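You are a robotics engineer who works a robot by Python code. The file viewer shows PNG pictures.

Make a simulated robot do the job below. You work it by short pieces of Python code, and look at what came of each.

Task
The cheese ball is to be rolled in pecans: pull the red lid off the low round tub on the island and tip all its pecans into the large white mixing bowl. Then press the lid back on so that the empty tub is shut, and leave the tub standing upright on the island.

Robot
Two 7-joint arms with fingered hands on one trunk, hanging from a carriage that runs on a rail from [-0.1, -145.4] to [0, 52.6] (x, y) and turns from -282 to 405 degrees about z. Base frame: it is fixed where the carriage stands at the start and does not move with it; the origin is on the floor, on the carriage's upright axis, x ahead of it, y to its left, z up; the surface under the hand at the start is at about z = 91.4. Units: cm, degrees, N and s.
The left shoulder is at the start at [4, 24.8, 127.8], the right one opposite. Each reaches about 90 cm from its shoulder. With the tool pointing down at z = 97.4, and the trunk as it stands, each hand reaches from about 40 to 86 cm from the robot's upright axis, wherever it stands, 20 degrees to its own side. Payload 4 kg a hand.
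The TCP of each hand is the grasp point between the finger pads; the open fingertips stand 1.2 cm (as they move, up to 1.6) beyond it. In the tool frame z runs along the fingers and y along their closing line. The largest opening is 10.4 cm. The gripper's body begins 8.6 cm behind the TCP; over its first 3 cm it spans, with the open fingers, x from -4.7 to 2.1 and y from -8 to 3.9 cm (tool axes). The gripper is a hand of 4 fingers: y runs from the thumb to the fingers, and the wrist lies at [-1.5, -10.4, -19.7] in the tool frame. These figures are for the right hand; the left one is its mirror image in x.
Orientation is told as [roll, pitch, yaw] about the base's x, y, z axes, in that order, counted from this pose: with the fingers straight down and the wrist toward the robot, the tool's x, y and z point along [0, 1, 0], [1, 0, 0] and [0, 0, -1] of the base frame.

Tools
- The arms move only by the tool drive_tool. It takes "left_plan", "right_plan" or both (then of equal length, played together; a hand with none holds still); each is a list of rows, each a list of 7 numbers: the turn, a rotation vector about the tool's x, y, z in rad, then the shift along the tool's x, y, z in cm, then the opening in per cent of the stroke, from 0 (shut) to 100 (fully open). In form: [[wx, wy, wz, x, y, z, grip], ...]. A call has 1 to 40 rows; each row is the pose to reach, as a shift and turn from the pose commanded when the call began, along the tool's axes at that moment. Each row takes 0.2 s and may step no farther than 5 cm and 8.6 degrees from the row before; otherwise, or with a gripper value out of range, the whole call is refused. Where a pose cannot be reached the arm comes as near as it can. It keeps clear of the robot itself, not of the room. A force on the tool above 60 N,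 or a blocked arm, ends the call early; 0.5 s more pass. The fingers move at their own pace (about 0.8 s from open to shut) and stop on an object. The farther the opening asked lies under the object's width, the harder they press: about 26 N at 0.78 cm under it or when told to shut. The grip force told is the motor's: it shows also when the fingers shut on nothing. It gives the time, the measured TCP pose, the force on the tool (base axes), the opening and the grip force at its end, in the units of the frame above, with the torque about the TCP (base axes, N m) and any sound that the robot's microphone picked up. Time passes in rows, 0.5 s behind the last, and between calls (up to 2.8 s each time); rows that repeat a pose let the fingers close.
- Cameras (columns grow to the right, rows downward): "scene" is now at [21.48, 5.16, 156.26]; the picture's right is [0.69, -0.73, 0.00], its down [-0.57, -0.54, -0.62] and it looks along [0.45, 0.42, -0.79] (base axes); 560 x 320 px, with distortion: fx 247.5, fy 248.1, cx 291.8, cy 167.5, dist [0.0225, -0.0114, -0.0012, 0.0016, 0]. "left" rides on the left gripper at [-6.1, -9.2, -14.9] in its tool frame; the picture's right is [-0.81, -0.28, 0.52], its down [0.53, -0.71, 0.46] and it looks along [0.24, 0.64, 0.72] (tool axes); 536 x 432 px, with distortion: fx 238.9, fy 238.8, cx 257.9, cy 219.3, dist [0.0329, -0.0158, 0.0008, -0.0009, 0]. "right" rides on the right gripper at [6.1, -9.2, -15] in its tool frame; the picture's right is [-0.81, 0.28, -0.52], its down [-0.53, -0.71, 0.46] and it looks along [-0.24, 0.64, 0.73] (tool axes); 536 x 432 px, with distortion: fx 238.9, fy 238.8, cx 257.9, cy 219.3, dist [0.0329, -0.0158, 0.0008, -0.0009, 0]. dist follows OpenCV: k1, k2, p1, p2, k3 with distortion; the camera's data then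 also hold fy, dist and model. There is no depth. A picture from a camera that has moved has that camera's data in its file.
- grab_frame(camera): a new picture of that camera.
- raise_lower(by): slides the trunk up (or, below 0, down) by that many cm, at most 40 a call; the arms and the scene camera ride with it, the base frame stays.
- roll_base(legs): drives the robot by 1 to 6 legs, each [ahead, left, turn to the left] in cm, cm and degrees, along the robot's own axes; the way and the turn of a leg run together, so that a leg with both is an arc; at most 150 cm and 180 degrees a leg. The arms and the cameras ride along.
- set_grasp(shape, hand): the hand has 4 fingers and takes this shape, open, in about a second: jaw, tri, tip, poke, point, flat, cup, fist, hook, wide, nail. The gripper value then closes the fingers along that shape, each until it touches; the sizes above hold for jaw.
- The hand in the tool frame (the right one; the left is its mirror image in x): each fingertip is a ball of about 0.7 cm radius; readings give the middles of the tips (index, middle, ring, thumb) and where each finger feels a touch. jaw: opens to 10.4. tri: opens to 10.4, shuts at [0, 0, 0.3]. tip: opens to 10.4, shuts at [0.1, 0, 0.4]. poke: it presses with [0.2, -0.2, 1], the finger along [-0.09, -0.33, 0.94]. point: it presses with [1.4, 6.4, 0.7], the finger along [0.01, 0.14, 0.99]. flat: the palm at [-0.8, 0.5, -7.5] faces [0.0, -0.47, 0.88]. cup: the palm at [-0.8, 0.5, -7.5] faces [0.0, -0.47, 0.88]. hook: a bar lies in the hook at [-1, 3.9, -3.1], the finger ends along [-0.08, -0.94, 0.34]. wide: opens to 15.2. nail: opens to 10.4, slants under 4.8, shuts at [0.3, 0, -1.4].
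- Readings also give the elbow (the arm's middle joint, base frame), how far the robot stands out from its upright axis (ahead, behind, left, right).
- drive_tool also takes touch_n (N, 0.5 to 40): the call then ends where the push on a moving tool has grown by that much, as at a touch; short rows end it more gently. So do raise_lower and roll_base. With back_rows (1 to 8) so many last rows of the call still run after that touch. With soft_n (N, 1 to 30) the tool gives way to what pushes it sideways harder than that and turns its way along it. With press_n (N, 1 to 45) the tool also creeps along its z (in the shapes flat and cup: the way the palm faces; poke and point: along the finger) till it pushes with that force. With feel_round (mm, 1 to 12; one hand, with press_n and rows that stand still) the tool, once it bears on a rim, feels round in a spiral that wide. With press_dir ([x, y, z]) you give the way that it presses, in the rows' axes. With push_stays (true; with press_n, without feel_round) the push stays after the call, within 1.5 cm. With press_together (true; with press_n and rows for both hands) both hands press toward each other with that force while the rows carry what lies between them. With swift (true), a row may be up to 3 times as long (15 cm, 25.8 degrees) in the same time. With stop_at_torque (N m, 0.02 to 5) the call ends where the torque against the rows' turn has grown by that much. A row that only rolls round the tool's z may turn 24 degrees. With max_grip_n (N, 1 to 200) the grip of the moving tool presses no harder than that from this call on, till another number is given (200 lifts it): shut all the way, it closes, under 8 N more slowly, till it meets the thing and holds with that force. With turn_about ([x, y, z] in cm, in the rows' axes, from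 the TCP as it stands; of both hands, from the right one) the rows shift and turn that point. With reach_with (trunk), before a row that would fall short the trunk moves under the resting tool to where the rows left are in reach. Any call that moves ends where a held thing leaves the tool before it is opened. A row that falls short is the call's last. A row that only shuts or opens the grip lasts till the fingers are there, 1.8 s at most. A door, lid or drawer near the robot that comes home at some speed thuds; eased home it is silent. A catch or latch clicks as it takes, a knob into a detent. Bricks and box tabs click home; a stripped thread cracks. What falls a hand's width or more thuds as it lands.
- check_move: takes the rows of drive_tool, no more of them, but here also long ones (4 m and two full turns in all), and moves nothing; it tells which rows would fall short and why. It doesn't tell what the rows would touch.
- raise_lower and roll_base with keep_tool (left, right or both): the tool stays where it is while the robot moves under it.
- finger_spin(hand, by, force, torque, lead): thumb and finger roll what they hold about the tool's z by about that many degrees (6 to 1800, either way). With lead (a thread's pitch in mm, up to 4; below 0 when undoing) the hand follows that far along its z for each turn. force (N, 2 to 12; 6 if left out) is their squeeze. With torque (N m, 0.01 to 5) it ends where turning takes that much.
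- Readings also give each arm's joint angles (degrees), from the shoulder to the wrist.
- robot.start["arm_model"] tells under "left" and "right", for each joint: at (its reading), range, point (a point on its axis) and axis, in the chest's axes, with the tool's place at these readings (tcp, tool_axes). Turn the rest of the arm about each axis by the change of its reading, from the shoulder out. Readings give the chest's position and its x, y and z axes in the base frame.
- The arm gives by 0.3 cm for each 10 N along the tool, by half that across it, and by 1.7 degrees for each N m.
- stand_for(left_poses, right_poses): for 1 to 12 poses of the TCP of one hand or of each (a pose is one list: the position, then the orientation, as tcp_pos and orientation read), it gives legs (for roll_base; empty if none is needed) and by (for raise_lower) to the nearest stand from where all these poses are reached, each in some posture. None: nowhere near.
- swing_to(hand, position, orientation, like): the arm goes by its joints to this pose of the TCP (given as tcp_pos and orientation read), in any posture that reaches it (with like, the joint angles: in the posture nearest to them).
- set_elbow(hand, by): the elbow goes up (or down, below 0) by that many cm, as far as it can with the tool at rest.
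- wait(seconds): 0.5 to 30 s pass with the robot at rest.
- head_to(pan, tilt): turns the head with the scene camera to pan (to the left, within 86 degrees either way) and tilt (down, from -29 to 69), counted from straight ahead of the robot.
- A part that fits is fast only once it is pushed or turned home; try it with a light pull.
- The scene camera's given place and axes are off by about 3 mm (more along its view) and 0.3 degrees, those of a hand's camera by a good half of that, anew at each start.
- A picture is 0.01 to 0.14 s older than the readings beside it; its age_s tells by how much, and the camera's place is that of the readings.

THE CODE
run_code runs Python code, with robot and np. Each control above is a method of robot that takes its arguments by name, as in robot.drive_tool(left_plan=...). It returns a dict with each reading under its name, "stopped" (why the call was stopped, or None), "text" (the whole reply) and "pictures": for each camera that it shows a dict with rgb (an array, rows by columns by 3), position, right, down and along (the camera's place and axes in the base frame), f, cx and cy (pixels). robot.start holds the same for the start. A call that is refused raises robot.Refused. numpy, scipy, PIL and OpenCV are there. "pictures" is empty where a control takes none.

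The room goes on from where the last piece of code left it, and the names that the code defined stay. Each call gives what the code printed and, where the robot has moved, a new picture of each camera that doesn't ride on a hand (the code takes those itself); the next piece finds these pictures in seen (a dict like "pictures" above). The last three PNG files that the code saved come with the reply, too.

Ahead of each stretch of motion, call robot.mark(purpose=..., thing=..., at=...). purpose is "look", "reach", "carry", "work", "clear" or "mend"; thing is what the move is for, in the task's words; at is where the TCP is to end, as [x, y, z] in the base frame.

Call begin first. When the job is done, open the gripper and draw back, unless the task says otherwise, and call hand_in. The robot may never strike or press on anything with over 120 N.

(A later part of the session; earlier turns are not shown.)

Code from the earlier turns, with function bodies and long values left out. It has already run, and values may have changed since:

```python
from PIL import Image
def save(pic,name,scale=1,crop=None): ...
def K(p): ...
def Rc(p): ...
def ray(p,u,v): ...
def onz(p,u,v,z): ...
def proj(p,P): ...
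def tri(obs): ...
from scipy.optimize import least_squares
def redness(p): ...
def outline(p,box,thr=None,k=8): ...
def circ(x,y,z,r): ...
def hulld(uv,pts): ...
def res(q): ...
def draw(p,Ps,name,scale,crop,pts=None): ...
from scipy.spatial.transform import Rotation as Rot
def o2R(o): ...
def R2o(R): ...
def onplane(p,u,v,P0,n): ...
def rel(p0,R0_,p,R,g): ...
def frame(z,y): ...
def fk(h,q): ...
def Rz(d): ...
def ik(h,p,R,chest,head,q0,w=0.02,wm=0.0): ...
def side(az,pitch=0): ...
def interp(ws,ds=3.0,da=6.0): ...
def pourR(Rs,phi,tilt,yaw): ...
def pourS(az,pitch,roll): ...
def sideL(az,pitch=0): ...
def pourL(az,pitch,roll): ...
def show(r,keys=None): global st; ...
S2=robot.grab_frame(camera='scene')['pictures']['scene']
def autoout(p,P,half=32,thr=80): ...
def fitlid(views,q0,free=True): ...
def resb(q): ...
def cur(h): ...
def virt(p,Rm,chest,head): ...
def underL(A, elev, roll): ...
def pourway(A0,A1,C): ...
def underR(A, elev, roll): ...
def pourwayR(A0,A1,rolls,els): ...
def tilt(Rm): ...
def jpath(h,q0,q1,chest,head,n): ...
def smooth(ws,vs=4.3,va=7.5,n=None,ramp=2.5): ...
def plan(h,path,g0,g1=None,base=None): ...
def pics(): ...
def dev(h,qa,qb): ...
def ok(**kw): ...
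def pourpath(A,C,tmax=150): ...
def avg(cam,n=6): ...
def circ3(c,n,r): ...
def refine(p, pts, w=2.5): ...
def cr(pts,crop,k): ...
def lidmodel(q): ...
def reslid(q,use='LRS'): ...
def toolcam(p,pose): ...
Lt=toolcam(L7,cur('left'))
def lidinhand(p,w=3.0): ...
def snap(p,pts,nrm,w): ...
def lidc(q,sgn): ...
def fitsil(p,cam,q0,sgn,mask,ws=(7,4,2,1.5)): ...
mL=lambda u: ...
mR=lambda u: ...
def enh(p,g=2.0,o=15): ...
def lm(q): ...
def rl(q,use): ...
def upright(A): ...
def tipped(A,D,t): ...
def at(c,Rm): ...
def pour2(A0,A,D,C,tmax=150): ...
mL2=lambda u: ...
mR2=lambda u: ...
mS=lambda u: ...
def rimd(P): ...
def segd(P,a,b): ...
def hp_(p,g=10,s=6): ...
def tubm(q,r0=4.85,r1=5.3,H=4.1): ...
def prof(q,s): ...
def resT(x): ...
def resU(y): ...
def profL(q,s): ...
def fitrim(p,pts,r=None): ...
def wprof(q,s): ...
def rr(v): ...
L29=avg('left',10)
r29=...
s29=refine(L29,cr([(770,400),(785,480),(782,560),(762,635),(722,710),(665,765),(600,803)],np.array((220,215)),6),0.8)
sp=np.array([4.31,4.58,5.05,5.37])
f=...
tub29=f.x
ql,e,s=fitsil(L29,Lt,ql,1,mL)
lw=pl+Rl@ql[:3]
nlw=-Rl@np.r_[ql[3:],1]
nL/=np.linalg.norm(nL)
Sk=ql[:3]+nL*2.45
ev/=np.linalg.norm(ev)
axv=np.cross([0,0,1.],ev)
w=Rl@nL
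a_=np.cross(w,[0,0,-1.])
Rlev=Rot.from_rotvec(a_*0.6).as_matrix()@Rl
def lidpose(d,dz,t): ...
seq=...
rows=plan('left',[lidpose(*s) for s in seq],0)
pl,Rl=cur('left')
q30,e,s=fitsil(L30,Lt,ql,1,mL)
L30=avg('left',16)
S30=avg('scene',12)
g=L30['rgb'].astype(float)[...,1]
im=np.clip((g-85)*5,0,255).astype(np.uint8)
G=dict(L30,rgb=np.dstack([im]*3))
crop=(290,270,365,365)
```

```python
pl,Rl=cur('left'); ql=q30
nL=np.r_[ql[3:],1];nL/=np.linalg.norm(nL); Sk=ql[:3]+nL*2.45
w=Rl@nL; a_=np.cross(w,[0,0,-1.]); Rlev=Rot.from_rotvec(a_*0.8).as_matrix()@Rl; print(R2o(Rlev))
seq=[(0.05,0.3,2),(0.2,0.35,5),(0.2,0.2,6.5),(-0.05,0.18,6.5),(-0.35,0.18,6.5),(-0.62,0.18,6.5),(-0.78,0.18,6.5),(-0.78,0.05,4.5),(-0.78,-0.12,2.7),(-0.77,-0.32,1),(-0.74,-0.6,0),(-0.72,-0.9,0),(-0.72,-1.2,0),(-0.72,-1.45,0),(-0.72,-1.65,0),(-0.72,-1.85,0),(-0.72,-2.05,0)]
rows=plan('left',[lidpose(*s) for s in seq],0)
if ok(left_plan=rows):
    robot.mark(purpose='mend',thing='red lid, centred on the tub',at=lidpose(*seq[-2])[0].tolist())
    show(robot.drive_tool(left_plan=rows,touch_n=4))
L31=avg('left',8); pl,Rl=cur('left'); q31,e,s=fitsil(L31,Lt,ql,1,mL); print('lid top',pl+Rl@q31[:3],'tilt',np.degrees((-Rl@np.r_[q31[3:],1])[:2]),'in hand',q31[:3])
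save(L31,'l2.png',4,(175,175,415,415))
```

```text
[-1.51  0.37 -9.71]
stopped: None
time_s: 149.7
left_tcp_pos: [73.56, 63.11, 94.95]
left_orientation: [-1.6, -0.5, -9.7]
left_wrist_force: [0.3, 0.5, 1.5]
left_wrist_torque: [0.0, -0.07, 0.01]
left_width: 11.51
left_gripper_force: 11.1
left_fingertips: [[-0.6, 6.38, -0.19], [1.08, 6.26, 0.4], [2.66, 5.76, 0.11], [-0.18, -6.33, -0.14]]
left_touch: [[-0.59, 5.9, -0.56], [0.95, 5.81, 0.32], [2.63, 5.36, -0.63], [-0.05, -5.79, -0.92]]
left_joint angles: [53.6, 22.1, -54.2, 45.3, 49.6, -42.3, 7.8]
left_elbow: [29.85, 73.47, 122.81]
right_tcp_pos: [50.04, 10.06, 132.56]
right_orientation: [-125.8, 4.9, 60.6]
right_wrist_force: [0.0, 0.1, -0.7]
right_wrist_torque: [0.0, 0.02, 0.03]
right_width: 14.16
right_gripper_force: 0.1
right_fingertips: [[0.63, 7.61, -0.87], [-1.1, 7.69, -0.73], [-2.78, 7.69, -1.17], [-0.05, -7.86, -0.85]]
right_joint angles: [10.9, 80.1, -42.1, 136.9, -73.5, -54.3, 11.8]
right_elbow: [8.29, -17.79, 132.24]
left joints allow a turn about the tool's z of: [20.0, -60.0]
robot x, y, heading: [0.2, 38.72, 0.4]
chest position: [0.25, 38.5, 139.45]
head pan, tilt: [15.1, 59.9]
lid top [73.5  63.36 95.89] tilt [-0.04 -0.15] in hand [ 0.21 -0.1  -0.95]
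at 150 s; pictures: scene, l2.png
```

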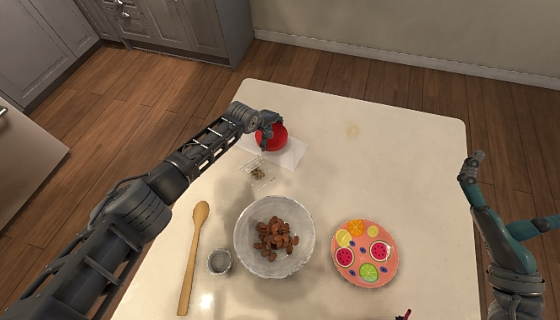

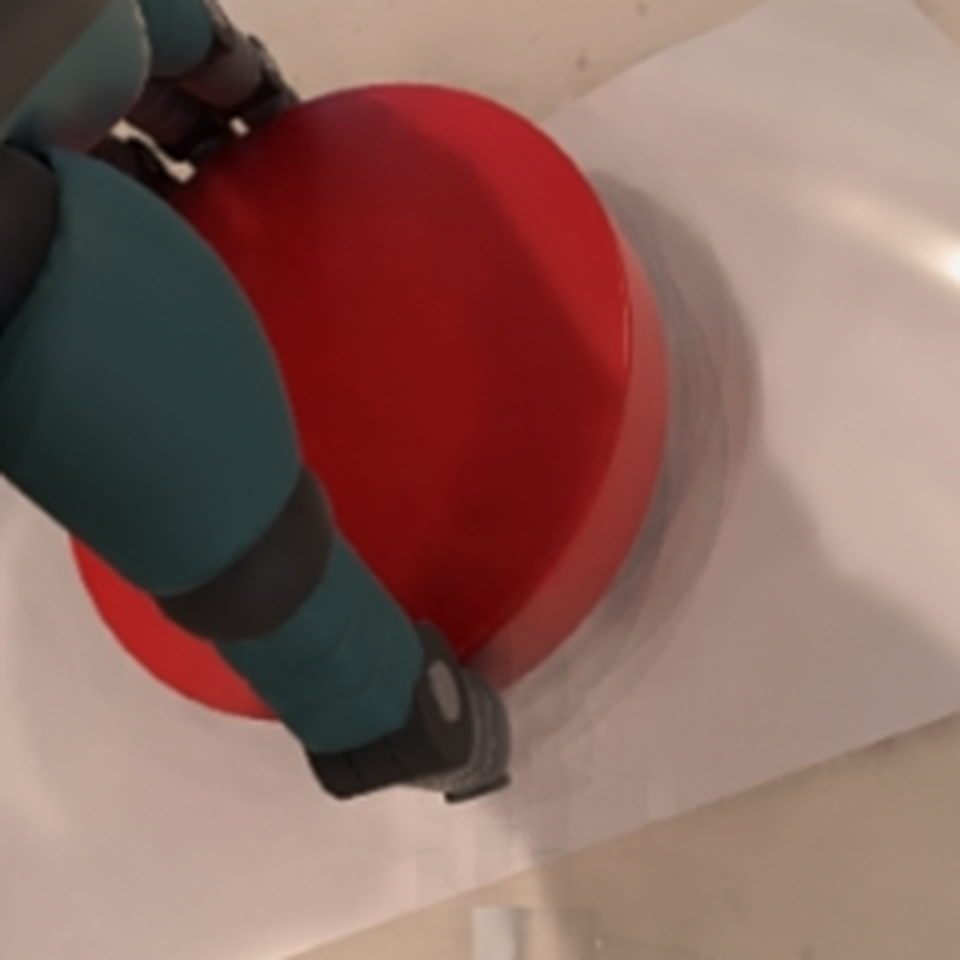

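```python
robot.mark(purpose='work',thing='red lid, pressed home',at=(pl-[0,0,0.2]).tolist())
show(robot.drive_tool(left_plan=[[0,0,0,0,0,0,0]]*6,press_n=15,max_grip_n=16))
L32=avg('left',4); pl,Rl=cur('left'); q32,e,s=fitsil(L32,Lt,q31,1,mL); print('lid top',pl+Rl@q32[:3],'tilt',np.degrees((-Rl@np.r_[q32[3:],1])[:2]),'in hand',q32[:3],s)
save(L32,'l2.png',4,(175,175,415,415))
```

```text
stopped: None
time_s: 151.1
left_tcp_pos: [73.91, 62.98, 94.71]
left_orientation: [-1.5, -1.1, -9.9]
left_wrist_force: [-0.4, 0.7, 14.7]
left_mean force: [-1.47, 0.35, 11.33]
left_wrist_torque: [0.02, -0.12, -0.01]
left_width: 11.36
left_gripper_force: 16.3
left_fingertips: [[-0.61, 6.44, -0.07], [1.08, 6.26, 0.4], [2.82, 5.77, 0.09], [0.01, -6.39, -0.02]]
left_touch: [[-0.65, 5.9, -0.68], [1.01, 5.69, 0.32], [2.55, 5.39, -0.6], [-0.13, -5.8, -1.12]]
left_joint angles: [53.7, 21.6, -54.0, 44.3, 49.6, -41.3, 7.2]
left_elbow: [29.9, 73.03, 122.51]
right_tcp_pos: [49.99, 10.1, 132.63]
right_orientation: [-125.8, 4.9, 60.6]
right_wrist_force: [0.0, -0.7, -0.4]
right_mean force: [-0.13, -0.01, -0.11]
right_wrist_torque: [-0.02, -0.01, 0.01]
right_width: 14.16
right_gripper_force: 0.0
right_fingertips: [[0.63, 7.61, -0.87], [-1.1, 7.69, -0.73], [-2.78, 7.69, -1.17], [-0.05, -7.86, -0.85]]
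right_joint angles: [10.9, 80.1, -42.1, 136.8, -73.6, -54.3, 11.8]
right_elbow: [8.29, -17.79, 132.24]
left joints allow a turn about the tool's z of: [20.0, -60.0]
robot x, y, heading: [0.2, 38.72, 0.4]
chest position: [0.09, 38.5, 139.59]
head pan, tilt: [15.1, 59.9]
heard: snap
lid top [73.83 63.26 95.76] tilt [-0.54 -0.27] in hand [ 0.24 -0.11 -1.05] 0.20346676343017187
at 151 s; pictures: scene, l2.png
```

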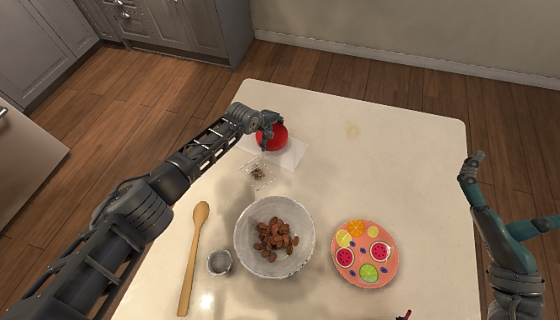

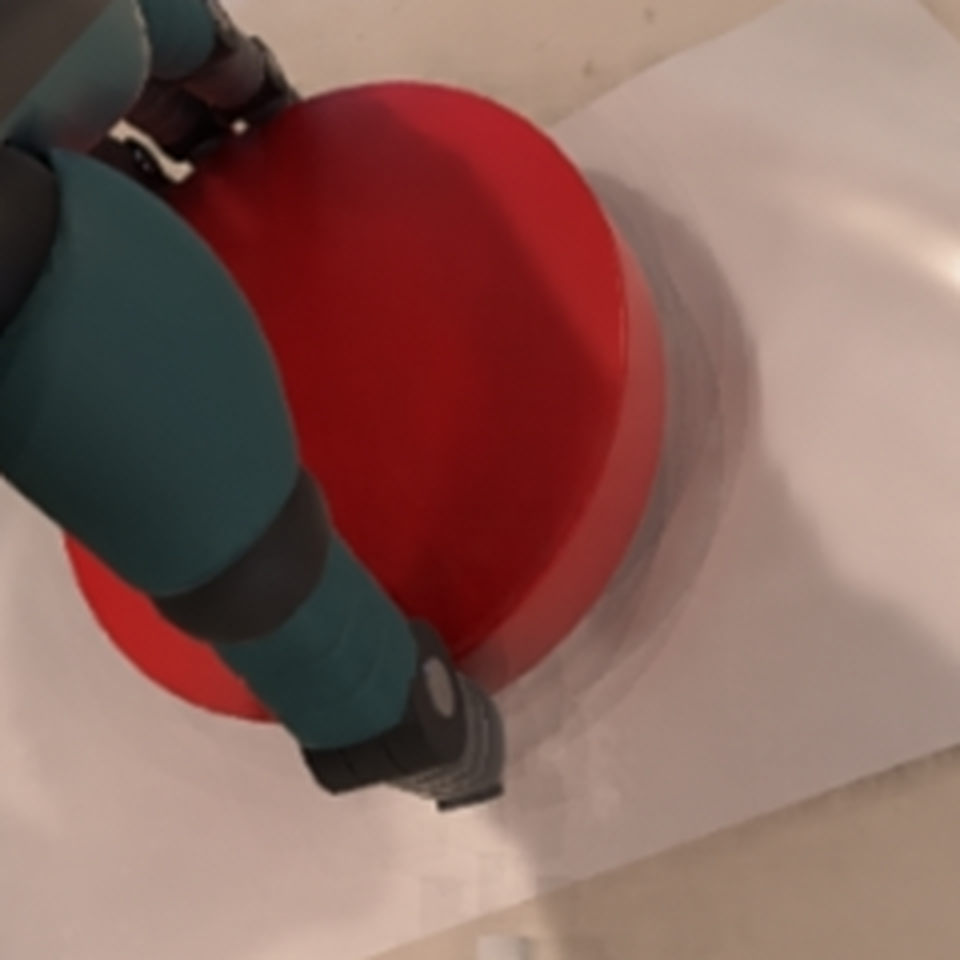

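```python
pl,Rl=cur('left'); away=np.array([62,76,120.])
rows=[[0,0,0,0,0,-0.35,0],[0,0,0,0,0,-0.35,90]]
lp=smooth([(pl+[0,0,0.5],Rl),(pl+[0,0,5],Rl),(away,o2R([0,0,-25]))],vs=3.8,ramp=3)
rows+=plan('left',lp,90,100)
if ok(left_plan=rows):
    robot.mark(purpose='clear',thing='shut tub',at=away.tolist())
    show(robot.drive_tool(left_plan=rows))
S33=avg('scene',4);L33=avg('left',4)
save(S33,'s.png',4,(110,70,500,320)); save(L33,'l.png',2)
for nm,p in (('L',L33),('S',S33)):
    q,e,s=fitsil(p,p,[73.8,63.3,95.9,0,0],-1,lambda u:np.ones(len(u),bool),ws=(4,2,1.5)); print(nm,q[:3],np.degrees(q[3:]),s)
Image.fromarray(np.concatenate([S2['rgb'][90:320,160:430],S33['rgb'][90:320,160:430]],1)).resize((1620,690),Image.LANCZOS).save('cmp.png')
```

```text
stopped: None
time_s: 154.9
left_tcp_pos: [62.06, 76.05, 119.45]
left_orientation: [-0.2, 1.0, -24.9]
left_wrist_force: [0.1, -0.1, 0.7]
left_wrist_torque: [-0.01, 0.03, -0.02]
left_width: 15.2
left_gripper_force: 0.1
left_fingertips: [[-0.61, 8.23, -1.41], [1.12, 8.27, -1.29], [2.71, 8.41, -1.69], [-0.04, -8.43, -1.6]]
left_joint angles: [54.1, 57.9, -40.6, 88.0, 74.3, -70.5, -6.3]
left_elbow: [20.34, 89.89, 130.3]
right_tcp_pos: [49.99, 10.0, 132.63]
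right_orientation: [-125.8, 4.9, 60.6]
right_wrist_force: [0.5, 0.1, -0.8]
right_wrist_torque: [0.0, -0.01, 0.01]
right_width: 14.16
right_gripper_force: 0.0
right_fingertips: [[0.63, 7.61, -0.87], [-1.1, 7.69, -0.73], [-2.78, 7.69, -1.17], [-0.05, -7.86, -0.85]]
right_joint angles: [10.9, 80.1, -42.1, 136.8, -73.7, -54.3, 11.9]
right_elbow: [8.44, -17.89, 132.44]
left joints allow a turn about the tool's z of: [90.0, -170.0]
robot x, y, heading: [0.2, 38.72, 0.4]
chest position: [0.18, 38.46, 139.68]
head pan, tilt: [15.1, 59.9]
L [73.67 63.27 96.17] [-0.48 -0.07] 0.24406506631100933
S [73.39 62.55 96.19] [-1.19  0.01] 0.1426656153311306
at 155 s; pictures: scene, s.png, l.png, cmp.png
```

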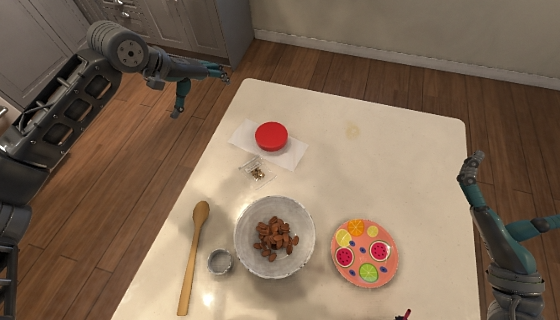

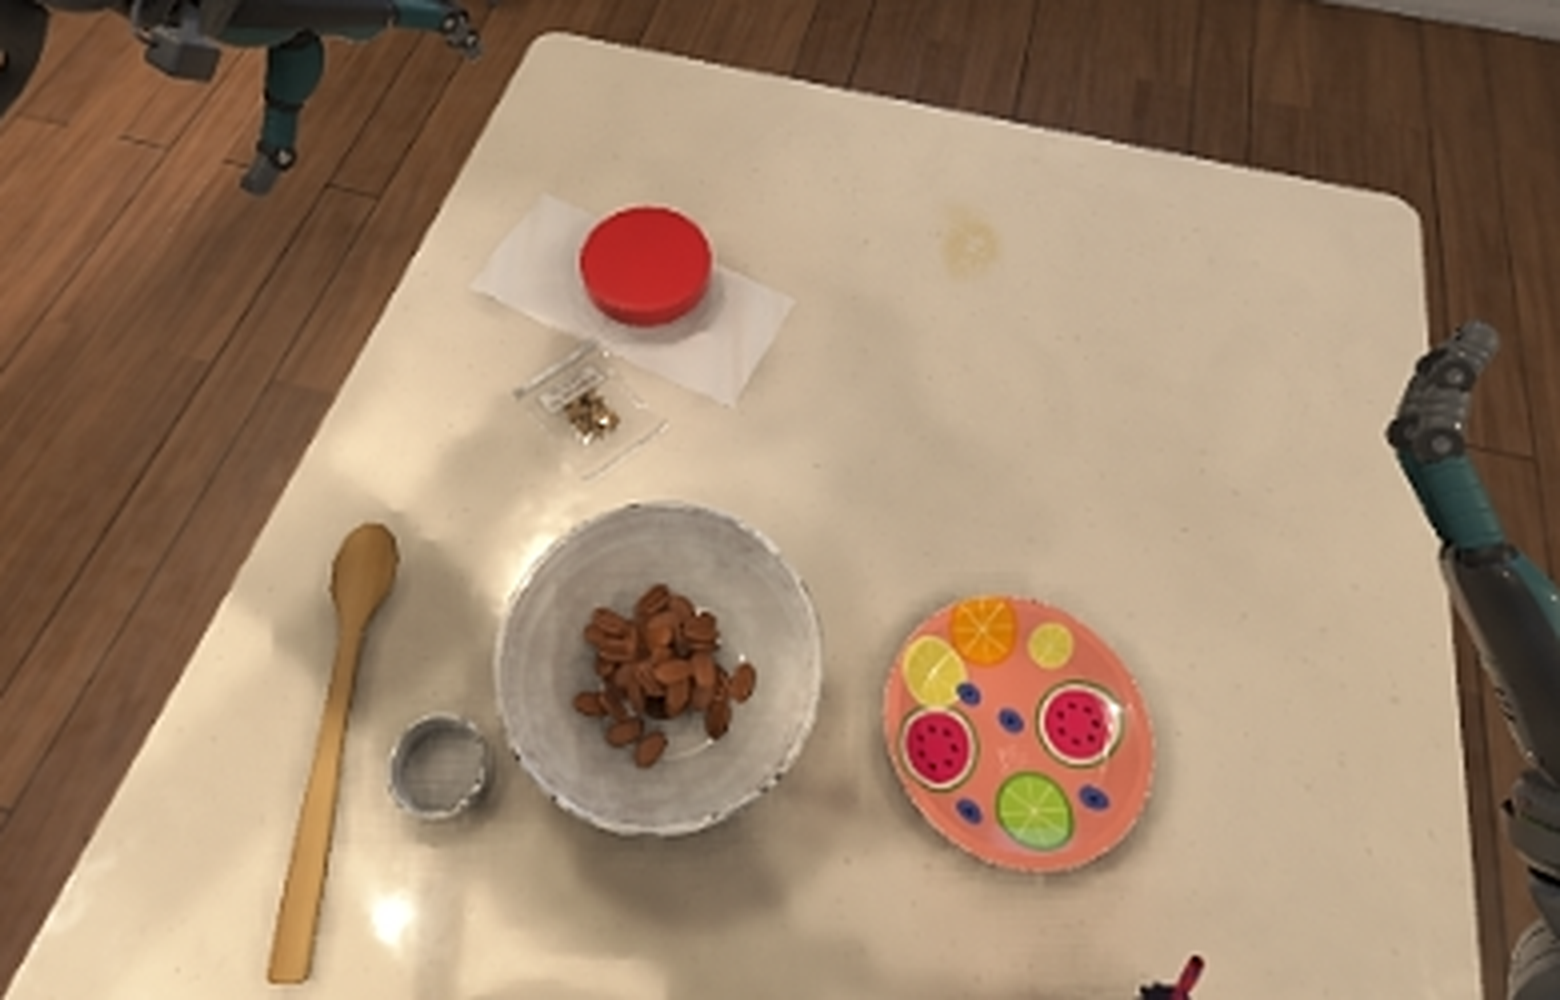

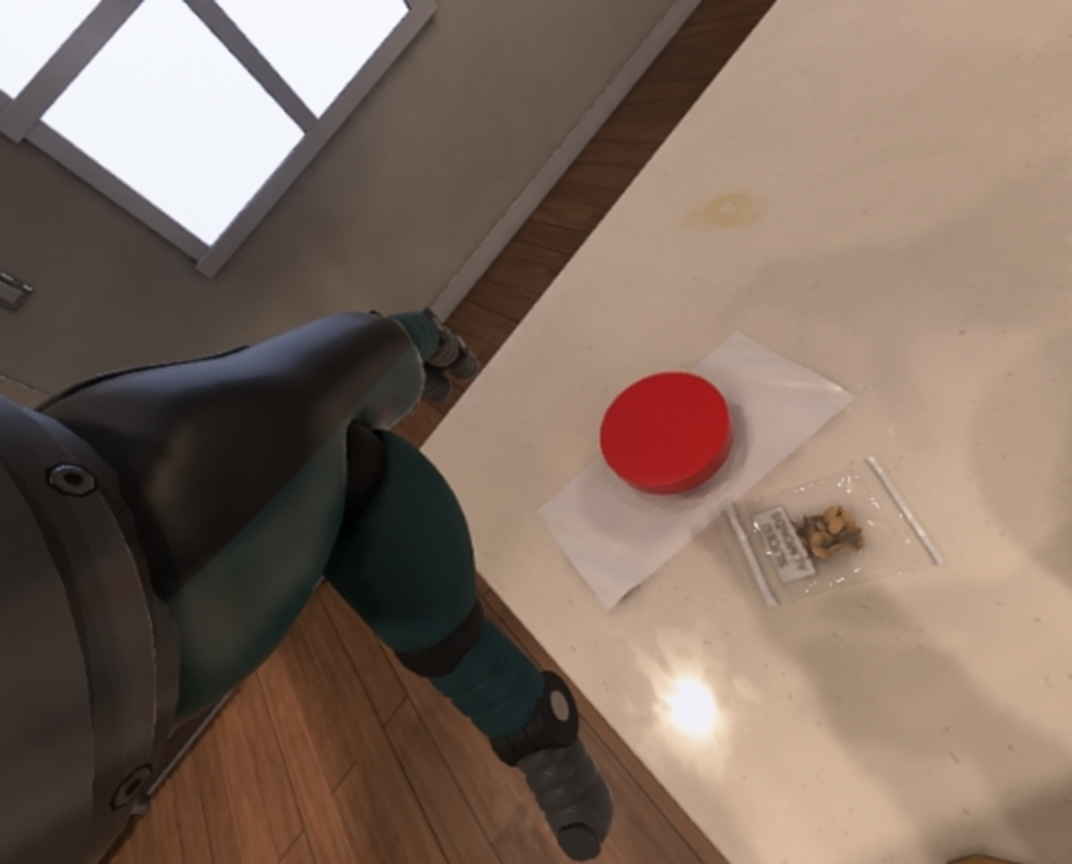

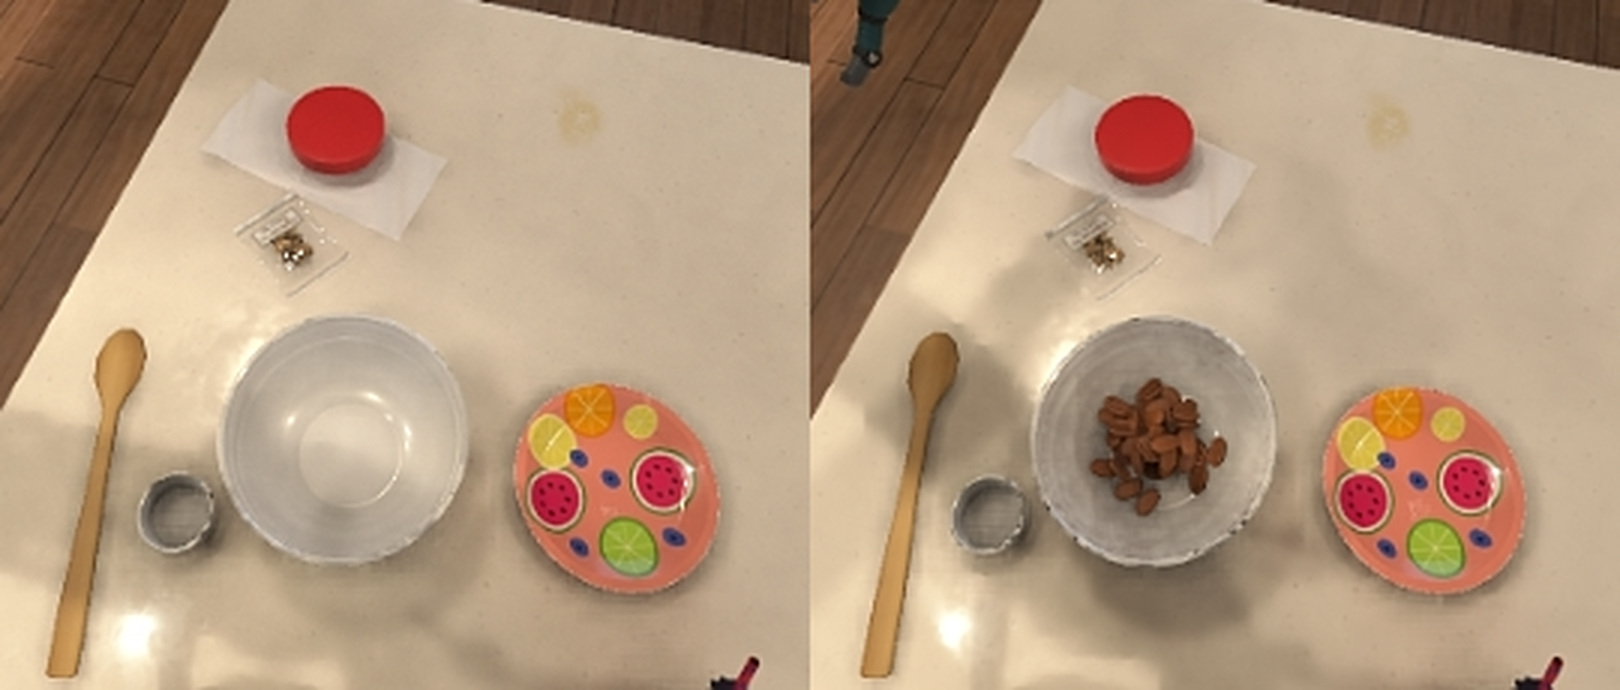

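Request:
hand_in()

```text
Handed in.
```

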